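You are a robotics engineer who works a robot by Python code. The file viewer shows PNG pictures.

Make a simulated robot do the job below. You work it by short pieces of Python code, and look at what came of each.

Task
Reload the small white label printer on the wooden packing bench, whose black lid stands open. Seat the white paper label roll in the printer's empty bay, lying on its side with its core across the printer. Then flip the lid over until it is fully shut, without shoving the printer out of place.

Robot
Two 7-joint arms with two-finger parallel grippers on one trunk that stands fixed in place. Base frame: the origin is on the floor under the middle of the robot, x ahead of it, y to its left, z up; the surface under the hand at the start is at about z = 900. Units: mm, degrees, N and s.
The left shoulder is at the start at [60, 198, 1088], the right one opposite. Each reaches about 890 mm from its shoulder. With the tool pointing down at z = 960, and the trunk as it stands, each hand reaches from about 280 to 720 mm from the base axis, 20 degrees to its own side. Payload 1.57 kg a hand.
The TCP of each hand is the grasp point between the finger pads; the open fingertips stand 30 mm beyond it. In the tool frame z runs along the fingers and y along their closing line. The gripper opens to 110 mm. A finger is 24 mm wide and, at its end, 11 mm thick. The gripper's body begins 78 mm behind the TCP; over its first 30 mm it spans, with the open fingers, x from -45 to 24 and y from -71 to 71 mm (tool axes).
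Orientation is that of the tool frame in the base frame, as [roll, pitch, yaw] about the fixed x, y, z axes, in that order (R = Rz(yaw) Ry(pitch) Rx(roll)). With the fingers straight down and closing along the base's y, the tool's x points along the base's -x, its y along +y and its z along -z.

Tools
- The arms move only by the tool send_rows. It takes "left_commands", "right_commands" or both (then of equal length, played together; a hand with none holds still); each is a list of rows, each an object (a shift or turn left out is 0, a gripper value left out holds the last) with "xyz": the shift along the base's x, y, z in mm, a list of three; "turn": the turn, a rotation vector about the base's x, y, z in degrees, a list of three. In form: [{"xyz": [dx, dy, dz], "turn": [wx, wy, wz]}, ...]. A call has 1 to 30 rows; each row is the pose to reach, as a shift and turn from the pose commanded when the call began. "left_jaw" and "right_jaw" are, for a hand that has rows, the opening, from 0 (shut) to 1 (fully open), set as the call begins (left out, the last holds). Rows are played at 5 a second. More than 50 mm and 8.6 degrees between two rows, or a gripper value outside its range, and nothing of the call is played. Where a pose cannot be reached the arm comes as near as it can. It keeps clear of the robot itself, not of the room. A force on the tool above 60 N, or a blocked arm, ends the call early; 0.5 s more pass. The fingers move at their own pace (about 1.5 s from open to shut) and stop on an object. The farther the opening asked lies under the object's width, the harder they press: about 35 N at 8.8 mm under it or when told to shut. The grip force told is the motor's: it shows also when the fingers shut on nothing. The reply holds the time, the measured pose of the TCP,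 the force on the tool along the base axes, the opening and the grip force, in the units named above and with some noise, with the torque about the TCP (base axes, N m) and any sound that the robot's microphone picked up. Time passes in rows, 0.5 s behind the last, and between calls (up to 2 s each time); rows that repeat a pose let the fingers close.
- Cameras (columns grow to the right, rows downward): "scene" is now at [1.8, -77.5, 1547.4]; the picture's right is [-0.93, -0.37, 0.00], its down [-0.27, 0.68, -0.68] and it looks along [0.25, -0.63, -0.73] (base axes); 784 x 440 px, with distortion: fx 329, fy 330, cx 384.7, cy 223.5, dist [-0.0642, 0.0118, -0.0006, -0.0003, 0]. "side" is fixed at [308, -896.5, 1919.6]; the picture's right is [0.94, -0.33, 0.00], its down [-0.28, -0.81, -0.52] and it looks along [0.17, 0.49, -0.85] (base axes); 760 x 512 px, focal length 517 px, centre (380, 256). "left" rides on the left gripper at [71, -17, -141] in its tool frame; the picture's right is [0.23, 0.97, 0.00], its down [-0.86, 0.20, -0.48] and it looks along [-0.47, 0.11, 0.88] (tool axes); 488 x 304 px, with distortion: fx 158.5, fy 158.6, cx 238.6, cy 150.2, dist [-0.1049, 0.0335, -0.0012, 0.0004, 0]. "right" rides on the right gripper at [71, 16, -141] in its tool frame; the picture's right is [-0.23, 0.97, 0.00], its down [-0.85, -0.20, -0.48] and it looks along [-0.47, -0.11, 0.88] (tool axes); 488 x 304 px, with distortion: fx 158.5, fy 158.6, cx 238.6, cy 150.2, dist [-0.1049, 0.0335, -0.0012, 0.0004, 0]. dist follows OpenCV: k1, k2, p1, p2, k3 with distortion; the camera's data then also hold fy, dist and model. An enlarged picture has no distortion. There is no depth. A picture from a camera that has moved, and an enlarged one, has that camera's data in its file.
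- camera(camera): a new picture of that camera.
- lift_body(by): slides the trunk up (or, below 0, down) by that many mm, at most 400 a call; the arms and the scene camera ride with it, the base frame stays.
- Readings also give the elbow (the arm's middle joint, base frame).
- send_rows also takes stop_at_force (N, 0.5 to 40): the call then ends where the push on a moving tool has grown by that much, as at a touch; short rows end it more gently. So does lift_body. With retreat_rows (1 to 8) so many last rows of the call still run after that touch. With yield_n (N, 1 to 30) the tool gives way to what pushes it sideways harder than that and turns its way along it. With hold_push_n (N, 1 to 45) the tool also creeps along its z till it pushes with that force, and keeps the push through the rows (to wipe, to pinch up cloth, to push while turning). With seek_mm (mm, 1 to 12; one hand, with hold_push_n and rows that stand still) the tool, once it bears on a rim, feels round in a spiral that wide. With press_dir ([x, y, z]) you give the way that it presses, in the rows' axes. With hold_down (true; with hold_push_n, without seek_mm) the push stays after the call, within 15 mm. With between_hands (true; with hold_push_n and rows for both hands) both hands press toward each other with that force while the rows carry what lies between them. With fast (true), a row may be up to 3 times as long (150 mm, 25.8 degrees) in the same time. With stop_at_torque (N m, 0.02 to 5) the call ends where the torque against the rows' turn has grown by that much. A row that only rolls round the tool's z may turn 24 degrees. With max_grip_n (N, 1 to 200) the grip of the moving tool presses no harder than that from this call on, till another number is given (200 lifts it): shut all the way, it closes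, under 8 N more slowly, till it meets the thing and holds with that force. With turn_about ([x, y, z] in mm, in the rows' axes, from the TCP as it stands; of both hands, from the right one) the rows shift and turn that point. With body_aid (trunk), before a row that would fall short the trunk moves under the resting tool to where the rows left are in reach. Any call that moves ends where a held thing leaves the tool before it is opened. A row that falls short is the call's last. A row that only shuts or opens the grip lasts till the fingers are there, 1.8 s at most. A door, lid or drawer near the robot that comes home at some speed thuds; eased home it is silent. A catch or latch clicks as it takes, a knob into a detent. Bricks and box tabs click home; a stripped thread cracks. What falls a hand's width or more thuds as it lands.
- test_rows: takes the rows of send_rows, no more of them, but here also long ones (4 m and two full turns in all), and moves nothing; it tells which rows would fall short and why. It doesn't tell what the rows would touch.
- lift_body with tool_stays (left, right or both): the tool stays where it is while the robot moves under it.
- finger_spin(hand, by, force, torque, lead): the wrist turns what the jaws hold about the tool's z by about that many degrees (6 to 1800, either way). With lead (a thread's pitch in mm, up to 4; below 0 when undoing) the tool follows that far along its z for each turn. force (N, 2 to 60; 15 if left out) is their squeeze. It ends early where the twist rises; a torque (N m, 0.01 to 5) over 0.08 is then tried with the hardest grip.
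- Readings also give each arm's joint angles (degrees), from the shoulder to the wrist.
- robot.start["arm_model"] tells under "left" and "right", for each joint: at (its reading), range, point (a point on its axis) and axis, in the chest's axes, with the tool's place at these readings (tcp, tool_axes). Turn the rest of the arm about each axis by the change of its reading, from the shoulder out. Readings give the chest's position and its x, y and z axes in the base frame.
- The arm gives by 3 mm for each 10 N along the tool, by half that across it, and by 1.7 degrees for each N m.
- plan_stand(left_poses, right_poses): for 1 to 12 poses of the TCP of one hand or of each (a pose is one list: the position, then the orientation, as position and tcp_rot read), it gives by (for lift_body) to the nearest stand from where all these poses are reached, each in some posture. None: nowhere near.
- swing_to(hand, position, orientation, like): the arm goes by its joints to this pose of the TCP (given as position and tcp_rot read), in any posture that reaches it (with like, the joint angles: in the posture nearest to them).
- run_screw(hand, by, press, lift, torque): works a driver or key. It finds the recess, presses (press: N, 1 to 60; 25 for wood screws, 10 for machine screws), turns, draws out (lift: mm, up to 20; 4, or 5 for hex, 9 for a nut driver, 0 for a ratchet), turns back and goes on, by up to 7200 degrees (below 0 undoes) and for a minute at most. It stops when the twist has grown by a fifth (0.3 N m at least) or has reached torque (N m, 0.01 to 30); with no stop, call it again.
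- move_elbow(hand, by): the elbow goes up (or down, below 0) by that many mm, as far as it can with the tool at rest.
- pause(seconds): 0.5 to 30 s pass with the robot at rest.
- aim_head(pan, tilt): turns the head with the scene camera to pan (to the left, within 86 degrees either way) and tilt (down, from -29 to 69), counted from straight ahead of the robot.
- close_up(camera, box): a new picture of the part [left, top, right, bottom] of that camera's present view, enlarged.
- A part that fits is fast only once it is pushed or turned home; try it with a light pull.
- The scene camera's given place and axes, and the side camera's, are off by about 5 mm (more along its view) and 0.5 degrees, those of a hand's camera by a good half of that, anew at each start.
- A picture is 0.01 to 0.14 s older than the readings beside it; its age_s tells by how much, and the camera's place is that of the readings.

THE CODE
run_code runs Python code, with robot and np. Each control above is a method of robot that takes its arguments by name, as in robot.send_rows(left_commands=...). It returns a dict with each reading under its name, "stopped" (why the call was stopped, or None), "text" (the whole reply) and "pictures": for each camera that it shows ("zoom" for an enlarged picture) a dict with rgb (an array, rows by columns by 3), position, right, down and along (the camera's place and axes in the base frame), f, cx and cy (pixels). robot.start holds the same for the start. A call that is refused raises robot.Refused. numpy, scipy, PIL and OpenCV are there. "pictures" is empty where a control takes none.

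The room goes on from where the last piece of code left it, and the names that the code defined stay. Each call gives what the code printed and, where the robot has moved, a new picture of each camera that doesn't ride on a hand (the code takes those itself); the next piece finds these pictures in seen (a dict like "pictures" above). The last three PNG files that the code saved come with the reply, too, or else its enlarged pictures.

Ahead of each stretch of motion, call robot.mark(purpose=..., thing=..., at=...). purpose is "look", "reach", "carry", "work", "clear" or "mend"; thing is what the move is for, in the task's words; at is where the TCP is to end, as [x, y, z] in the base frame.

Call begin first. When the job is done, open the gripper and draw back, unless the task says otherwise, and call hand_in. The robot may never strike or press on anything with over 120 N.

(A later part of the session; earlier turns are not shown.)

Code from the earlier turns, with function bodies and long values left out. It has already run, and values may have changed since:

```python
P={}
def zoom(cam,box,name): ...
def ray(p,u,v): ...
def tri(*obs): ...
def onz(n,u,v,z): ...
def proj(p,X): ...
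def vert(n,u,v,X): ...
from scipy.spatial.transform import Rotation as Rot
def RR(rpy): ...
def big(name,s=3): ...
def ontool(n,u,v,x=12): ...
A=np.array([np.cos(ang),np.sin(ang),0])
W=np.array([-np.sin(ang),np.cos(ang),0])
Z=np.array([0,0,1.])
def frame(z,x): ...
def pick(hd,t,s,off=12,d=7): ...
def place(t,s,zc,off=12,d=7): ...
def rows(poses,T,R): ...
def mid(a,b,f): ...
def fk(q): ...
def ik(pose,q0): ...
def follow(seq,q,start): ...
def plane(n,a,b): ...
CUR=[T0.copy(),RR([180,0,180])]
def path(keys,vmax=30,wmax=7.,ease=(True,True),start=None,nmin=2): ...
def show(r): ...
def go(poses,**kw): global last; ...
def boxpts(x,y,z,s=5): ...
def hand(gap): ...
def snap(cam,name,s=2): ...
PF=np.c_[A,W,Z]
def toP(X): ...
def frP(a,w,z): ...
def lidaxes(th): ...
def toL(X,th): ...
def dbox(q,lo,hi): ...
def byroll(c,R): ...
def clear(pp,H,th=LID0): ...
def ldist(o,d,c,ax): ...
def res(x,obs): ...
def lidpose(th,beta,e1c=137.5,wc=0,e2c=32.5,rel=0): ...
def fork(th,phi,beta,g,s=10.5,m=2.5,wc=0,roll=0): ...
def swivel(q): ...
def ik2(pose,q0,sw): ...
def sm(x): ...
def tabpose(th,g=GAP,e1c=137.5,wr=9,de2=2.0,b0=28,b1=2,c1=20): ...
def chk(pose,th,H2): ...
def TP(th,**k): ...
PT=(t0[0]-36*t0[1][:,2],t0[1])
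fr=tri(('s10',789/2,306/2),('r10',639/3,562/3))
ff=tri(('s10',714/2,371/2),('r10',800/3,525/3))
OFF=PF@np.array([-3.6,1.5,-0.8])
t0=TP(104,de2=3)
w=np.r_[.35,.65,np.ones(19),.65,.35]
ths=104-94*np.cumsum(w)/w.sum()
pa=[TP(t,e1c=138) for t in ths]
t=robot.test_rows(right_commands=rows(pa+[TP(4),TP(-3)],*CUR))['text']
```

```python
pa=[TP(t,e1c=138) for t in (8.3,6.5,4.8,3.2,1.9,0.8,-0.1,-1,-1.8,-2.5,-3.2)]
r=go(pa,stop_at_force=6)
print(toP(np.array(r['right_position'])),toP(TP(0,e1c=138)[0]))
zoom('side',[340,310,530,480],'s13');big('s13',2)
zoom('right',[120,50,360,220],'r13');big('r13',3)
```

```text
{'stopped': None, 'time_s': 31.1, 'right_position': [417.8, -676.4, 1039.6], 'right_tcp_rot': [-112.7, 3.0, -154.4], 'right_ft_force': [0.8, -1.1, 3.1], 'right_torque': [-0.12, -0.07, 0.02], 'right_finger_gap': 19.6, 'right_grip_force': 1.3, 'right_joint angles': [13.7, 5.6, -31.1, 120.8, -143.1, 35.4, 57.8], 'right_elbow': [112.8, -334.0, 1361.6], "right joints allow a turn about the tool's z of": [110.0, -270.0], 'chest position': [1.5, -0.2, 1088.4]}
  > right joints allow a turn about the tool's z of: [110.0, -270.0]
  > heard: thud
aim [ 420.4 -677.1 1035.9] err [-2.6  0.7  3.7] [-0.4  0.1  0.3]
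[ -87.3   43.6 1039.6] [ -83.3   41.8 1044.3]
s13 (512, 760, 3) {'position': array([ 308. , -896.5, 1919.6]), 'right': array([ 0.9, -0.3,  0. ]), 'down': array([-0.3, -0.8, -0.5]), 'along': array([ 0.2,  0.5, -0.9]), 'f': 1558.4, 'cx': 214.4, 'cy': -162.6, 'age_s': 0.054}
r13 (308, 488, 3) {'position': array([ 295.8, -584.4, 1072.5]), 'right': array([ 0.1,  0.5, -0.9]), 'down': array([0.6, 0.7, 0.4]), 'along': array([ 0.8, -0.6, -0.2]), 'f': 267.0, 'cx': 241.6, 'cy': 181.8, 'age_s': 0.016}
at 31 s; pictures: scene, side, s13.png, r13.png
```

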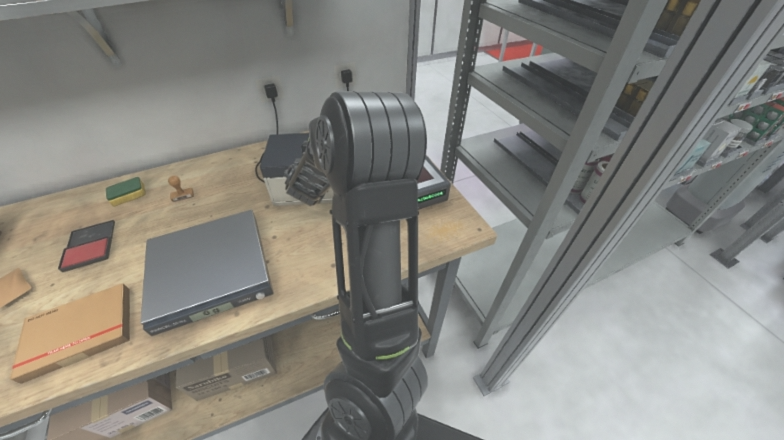

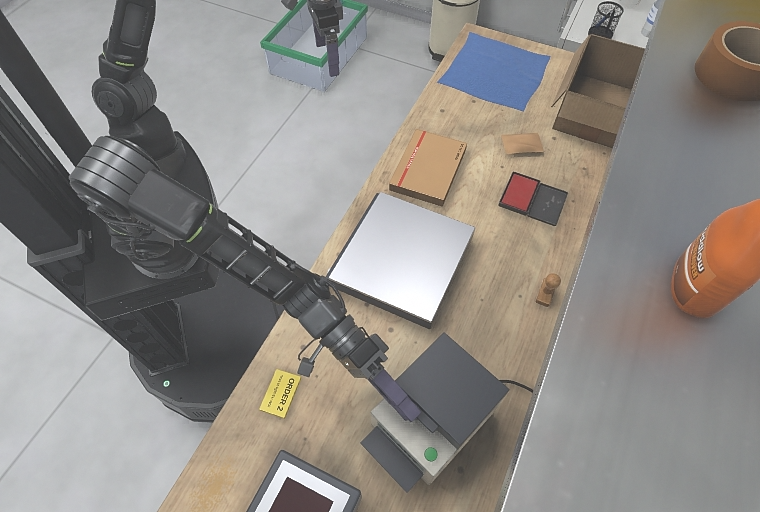

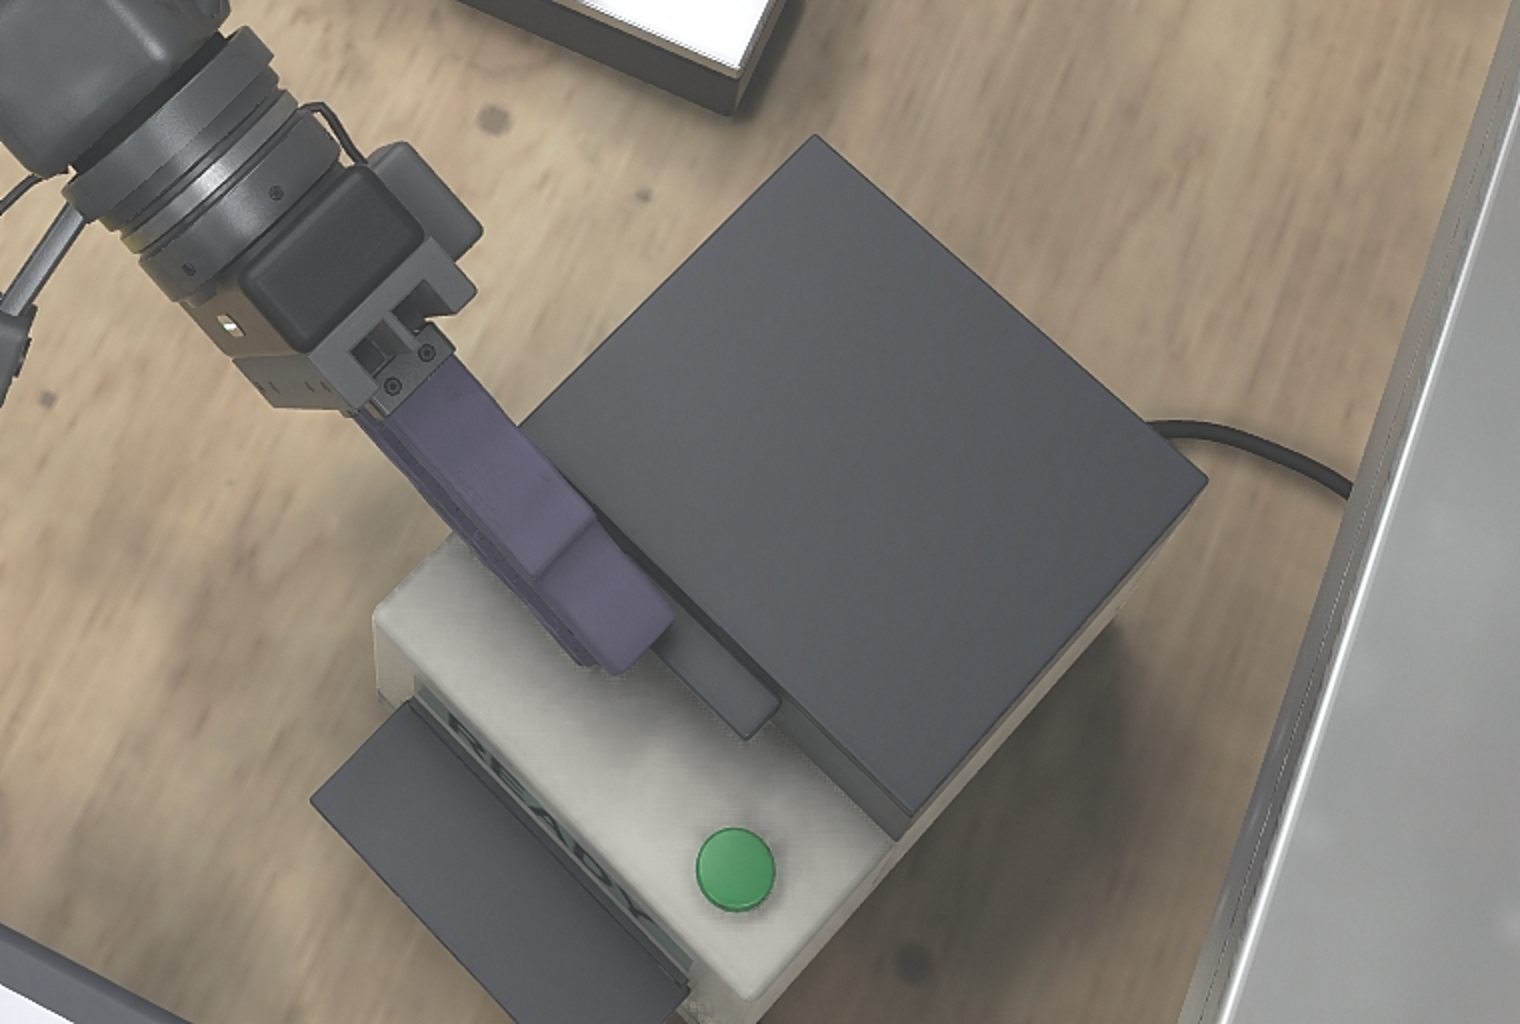

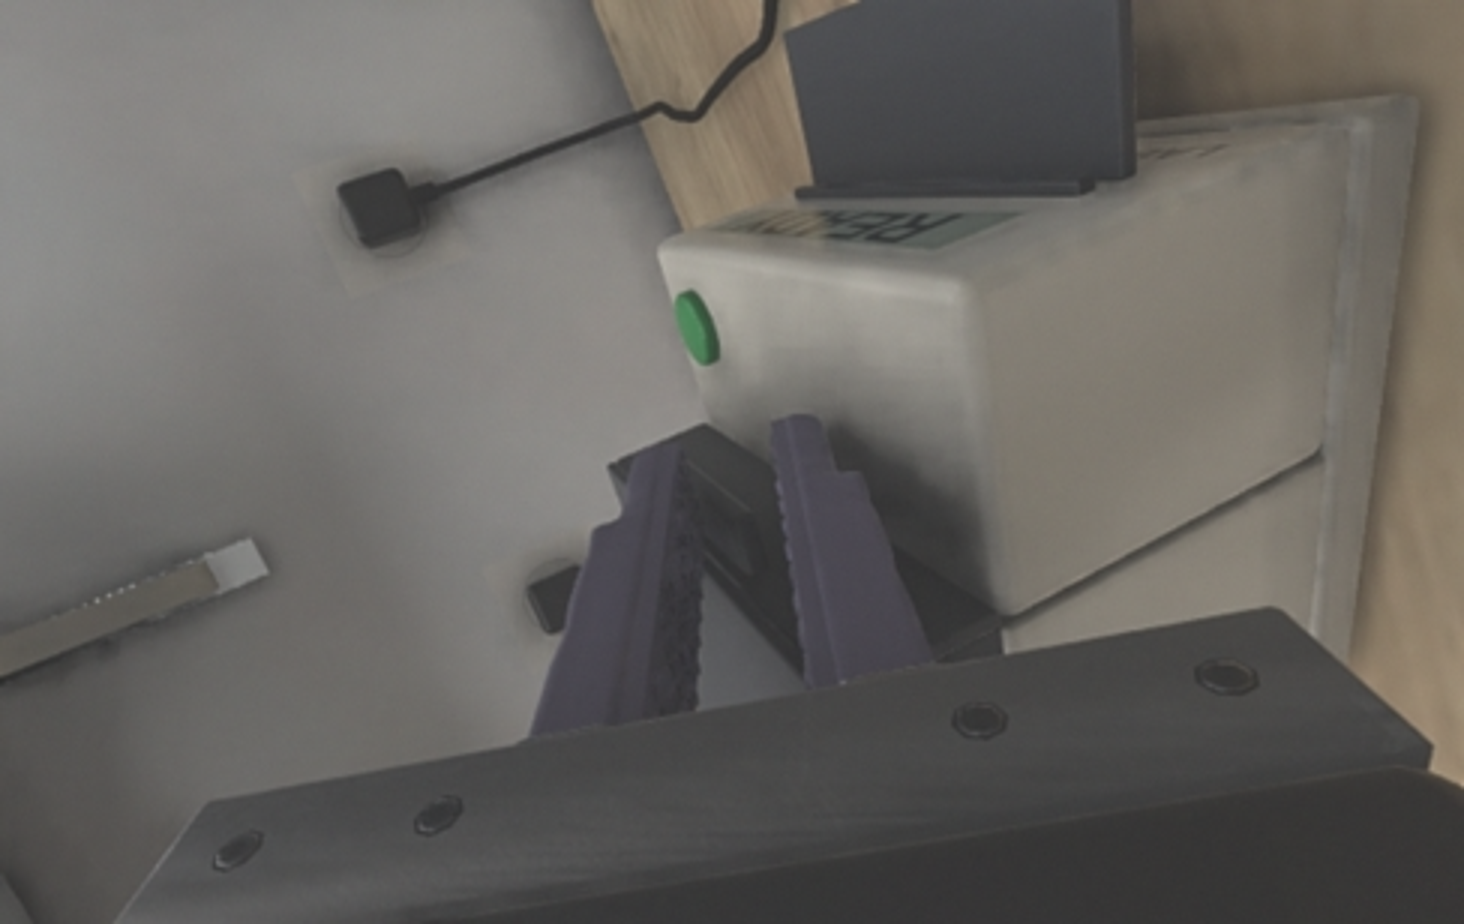

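```python
p0=CUR[0].copy();Rc=CUR[1].copy()
steps=[(-5,7,8,0),(-13,18,20,1),(-21,31,40,3),(-28,45,63,6),(-34,59,85,9),(-39,71,103,12),(-42,79,115,14),(-43,83,120,15)]
pw=[(p0+a*A+w_*W+z*Z,Rot.from_rotvec(A*d,degrees=True).as_matrix()@Rc) for a,w_,z,d in steps]
print(pw[-1][1][:,2]*100)
t=robot.test_rows(right_commands=rows(pw,*CUR))['text'];print(t);assert 'every row' in t
robot.mark(purpose='clear',thing="printer's black lid",at=[float(v) for v in pw[-1][0]])
r=go(pw,right_jaw=1.0)
zoom('side',[340,270,570,500],'s14')
zoom('right',[200,40,440,210],'r14');big('r14',3)
```

```text
[ 35.7 -70.3 -61.5]
every row is in reach
{'stopped': None, 'time_s': 33.6, 'right_position': [342.9, -619.7, 1156.7], 'right_tcp_rot': [-128.0, 3.1, -155.3], 'right_ft_force': [-0.1, 0.6, 1.1], 'right_torque': [0.02, -0.01, 0.01], 'right_finger_gap': 110.1, 'right_grip_force': 0.1, 'right_joint angles': [10.7, -24.5, -20.6, 119.9, -75.7, 39.8, -19.2], 'right_elbow': [-37.2, -291.7, 1369.0], "right joints allow a turn about the tool's z of": [300.0, -150.0], 'chest position': [1.2, -0.3, 1088.3]}
  > right joints allow a turn about the tool's z of: [300.0, -150.0]
aim [ 346.  -620.5 1155.9] err [-3.1  0.8  0.8] [-0.  -0.   0.2]
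s14 (512, 760, 3) {'position': array([ 308. , -896.5, 1919.6]), 'right': array([ 0.9, -0.3,  0. ]), 'down': array([-0.3, -0.8, -0.5]), 'along': array([ 0.2,  0.5, -0.9]), 'f': 1151.9, 'cx': 213.0, 'cy': -31.2, 'age_s': 0.091}
r14 (308, 488, 3) {'position': array([ 226.4, -541.5, 1225. ]), 'right': array([-0. ,  0.7, -0.8]), 'down': array([0.6, 0.6, 0.5]), 'along': array([ 0.8, -0.5, -0.4]), 'f': 268.2, 'cx': 94.0, 'cy': 198.3, 'age_s': 0.02}
at 34 s; pictures: scene, side, s14.png, r14.png
```

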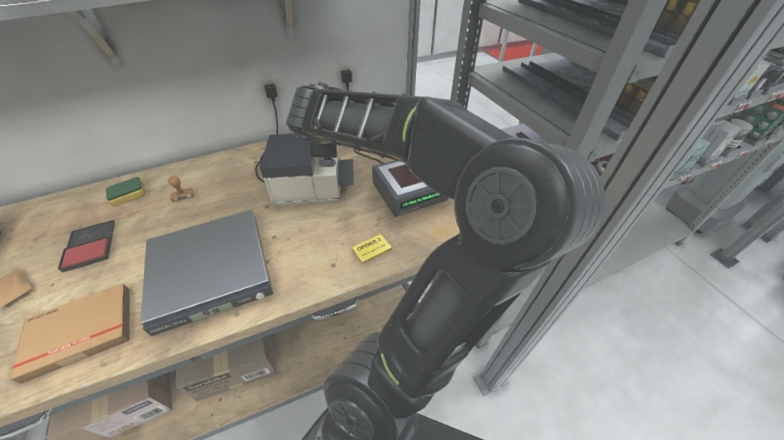

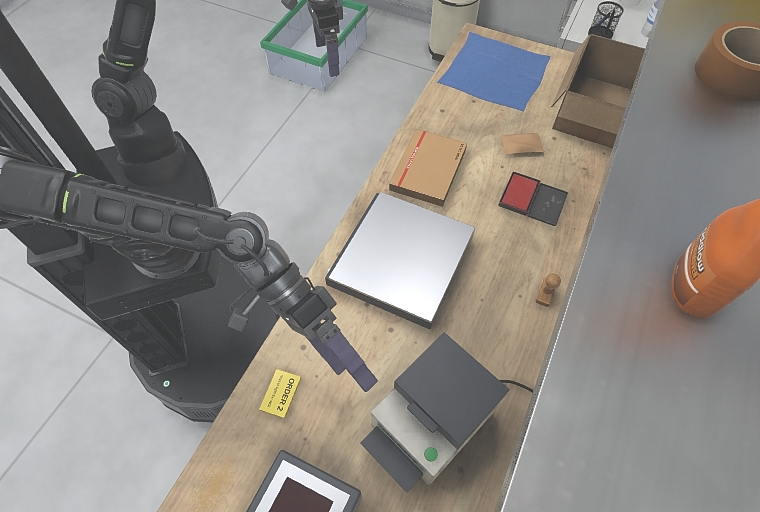

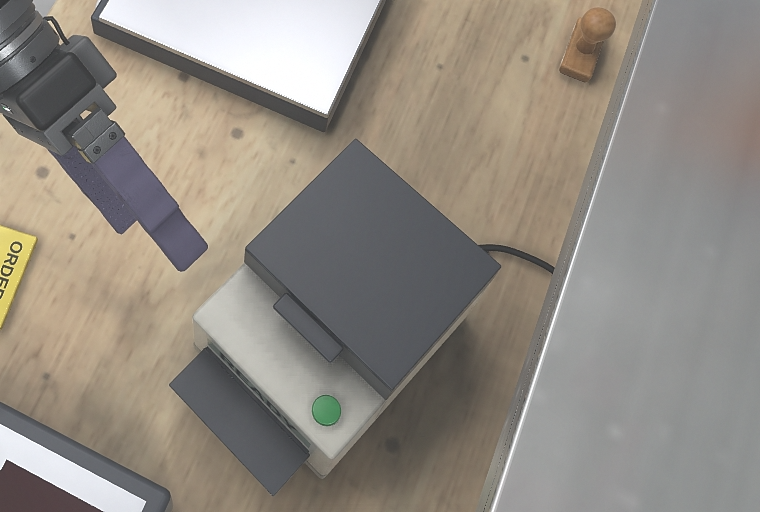

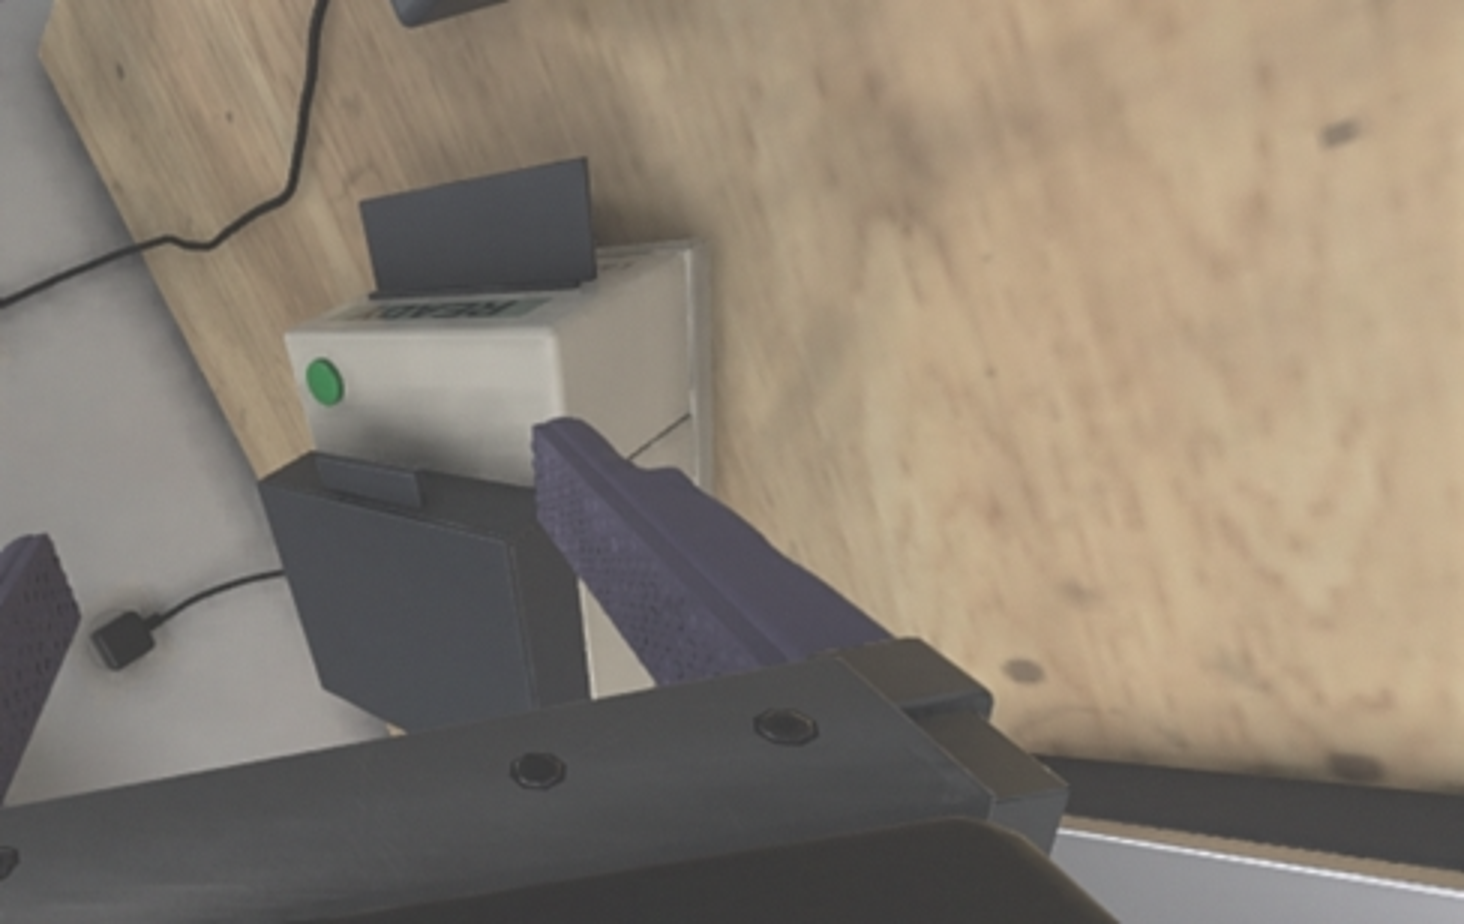

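```python
zoom('scene',[250,128,350,208],'c15')
zoom('side',[340,310,530,480],'s15')
def green(n):
    im=P[n]['rgb'].astype(int);m=(im[...,1]-im[...,0]>40)&(im[...,1]-im[...,2]>20);m[:300]=0;v,u=np.nonzero(m);return onz(n,u.mean(),v.mean(),1008)
print(green('sp'),green('s14'))
```

```text
c15 (443, 784, 3) {'position': array([   1.7,  -77.4, 1547.4]), 'right': array([-0.9, -0.4,  0. ]), 'down': array([-0.3,  0.7, -0.7]), 'along': array([ 0.2, -0.6, -0.7]), 'f': 1797.8, 'cx': 860.3, 'cy': 528.1, 'age_s': 0.045}
s15 (512, 760, 3) {'position': array([ 308. , -896.5, 1919.6]), 'right': array([ 0.9, -0.3,  0. ]), 'down': array([-0.3, -0.8, -0.5]), 'along': array([ 0.2,  0.5, -0.9]), 'f': 1558.4, 'cx': 214.4, 'cy': -162.6, 'age_s': 0.091}
[ 444.5 -765.1 1008. ] [ 443.9 -765.  1008. ]
at 34 s; pictures: c15.png, s15.png
```

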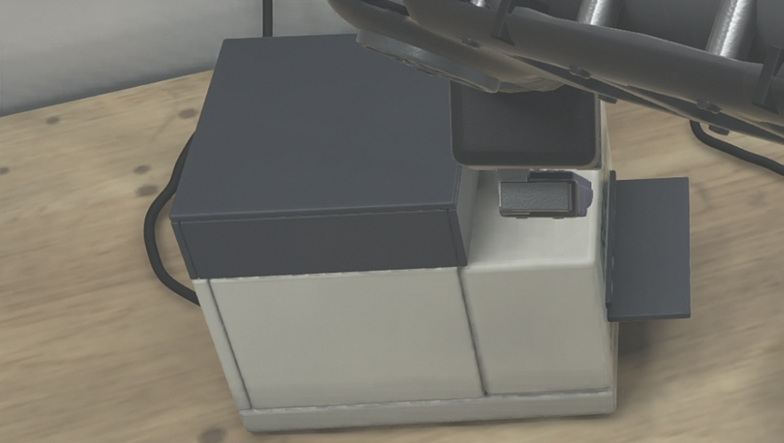

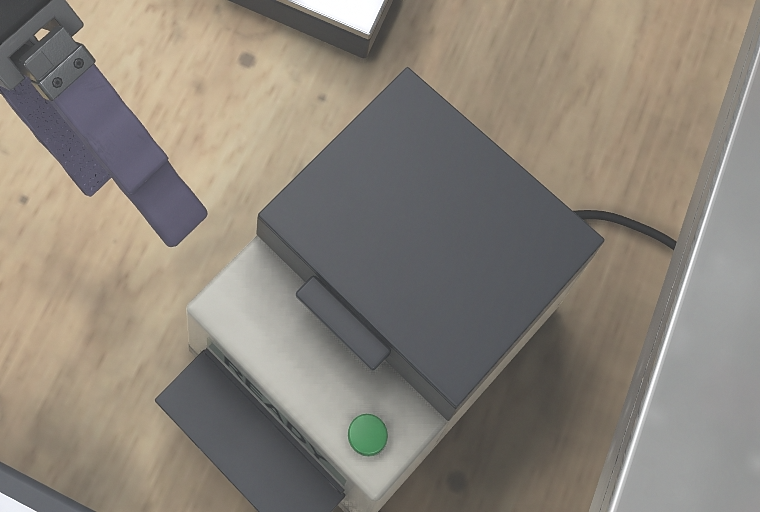

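Request:
hand_in()

```text
Handed in.
```

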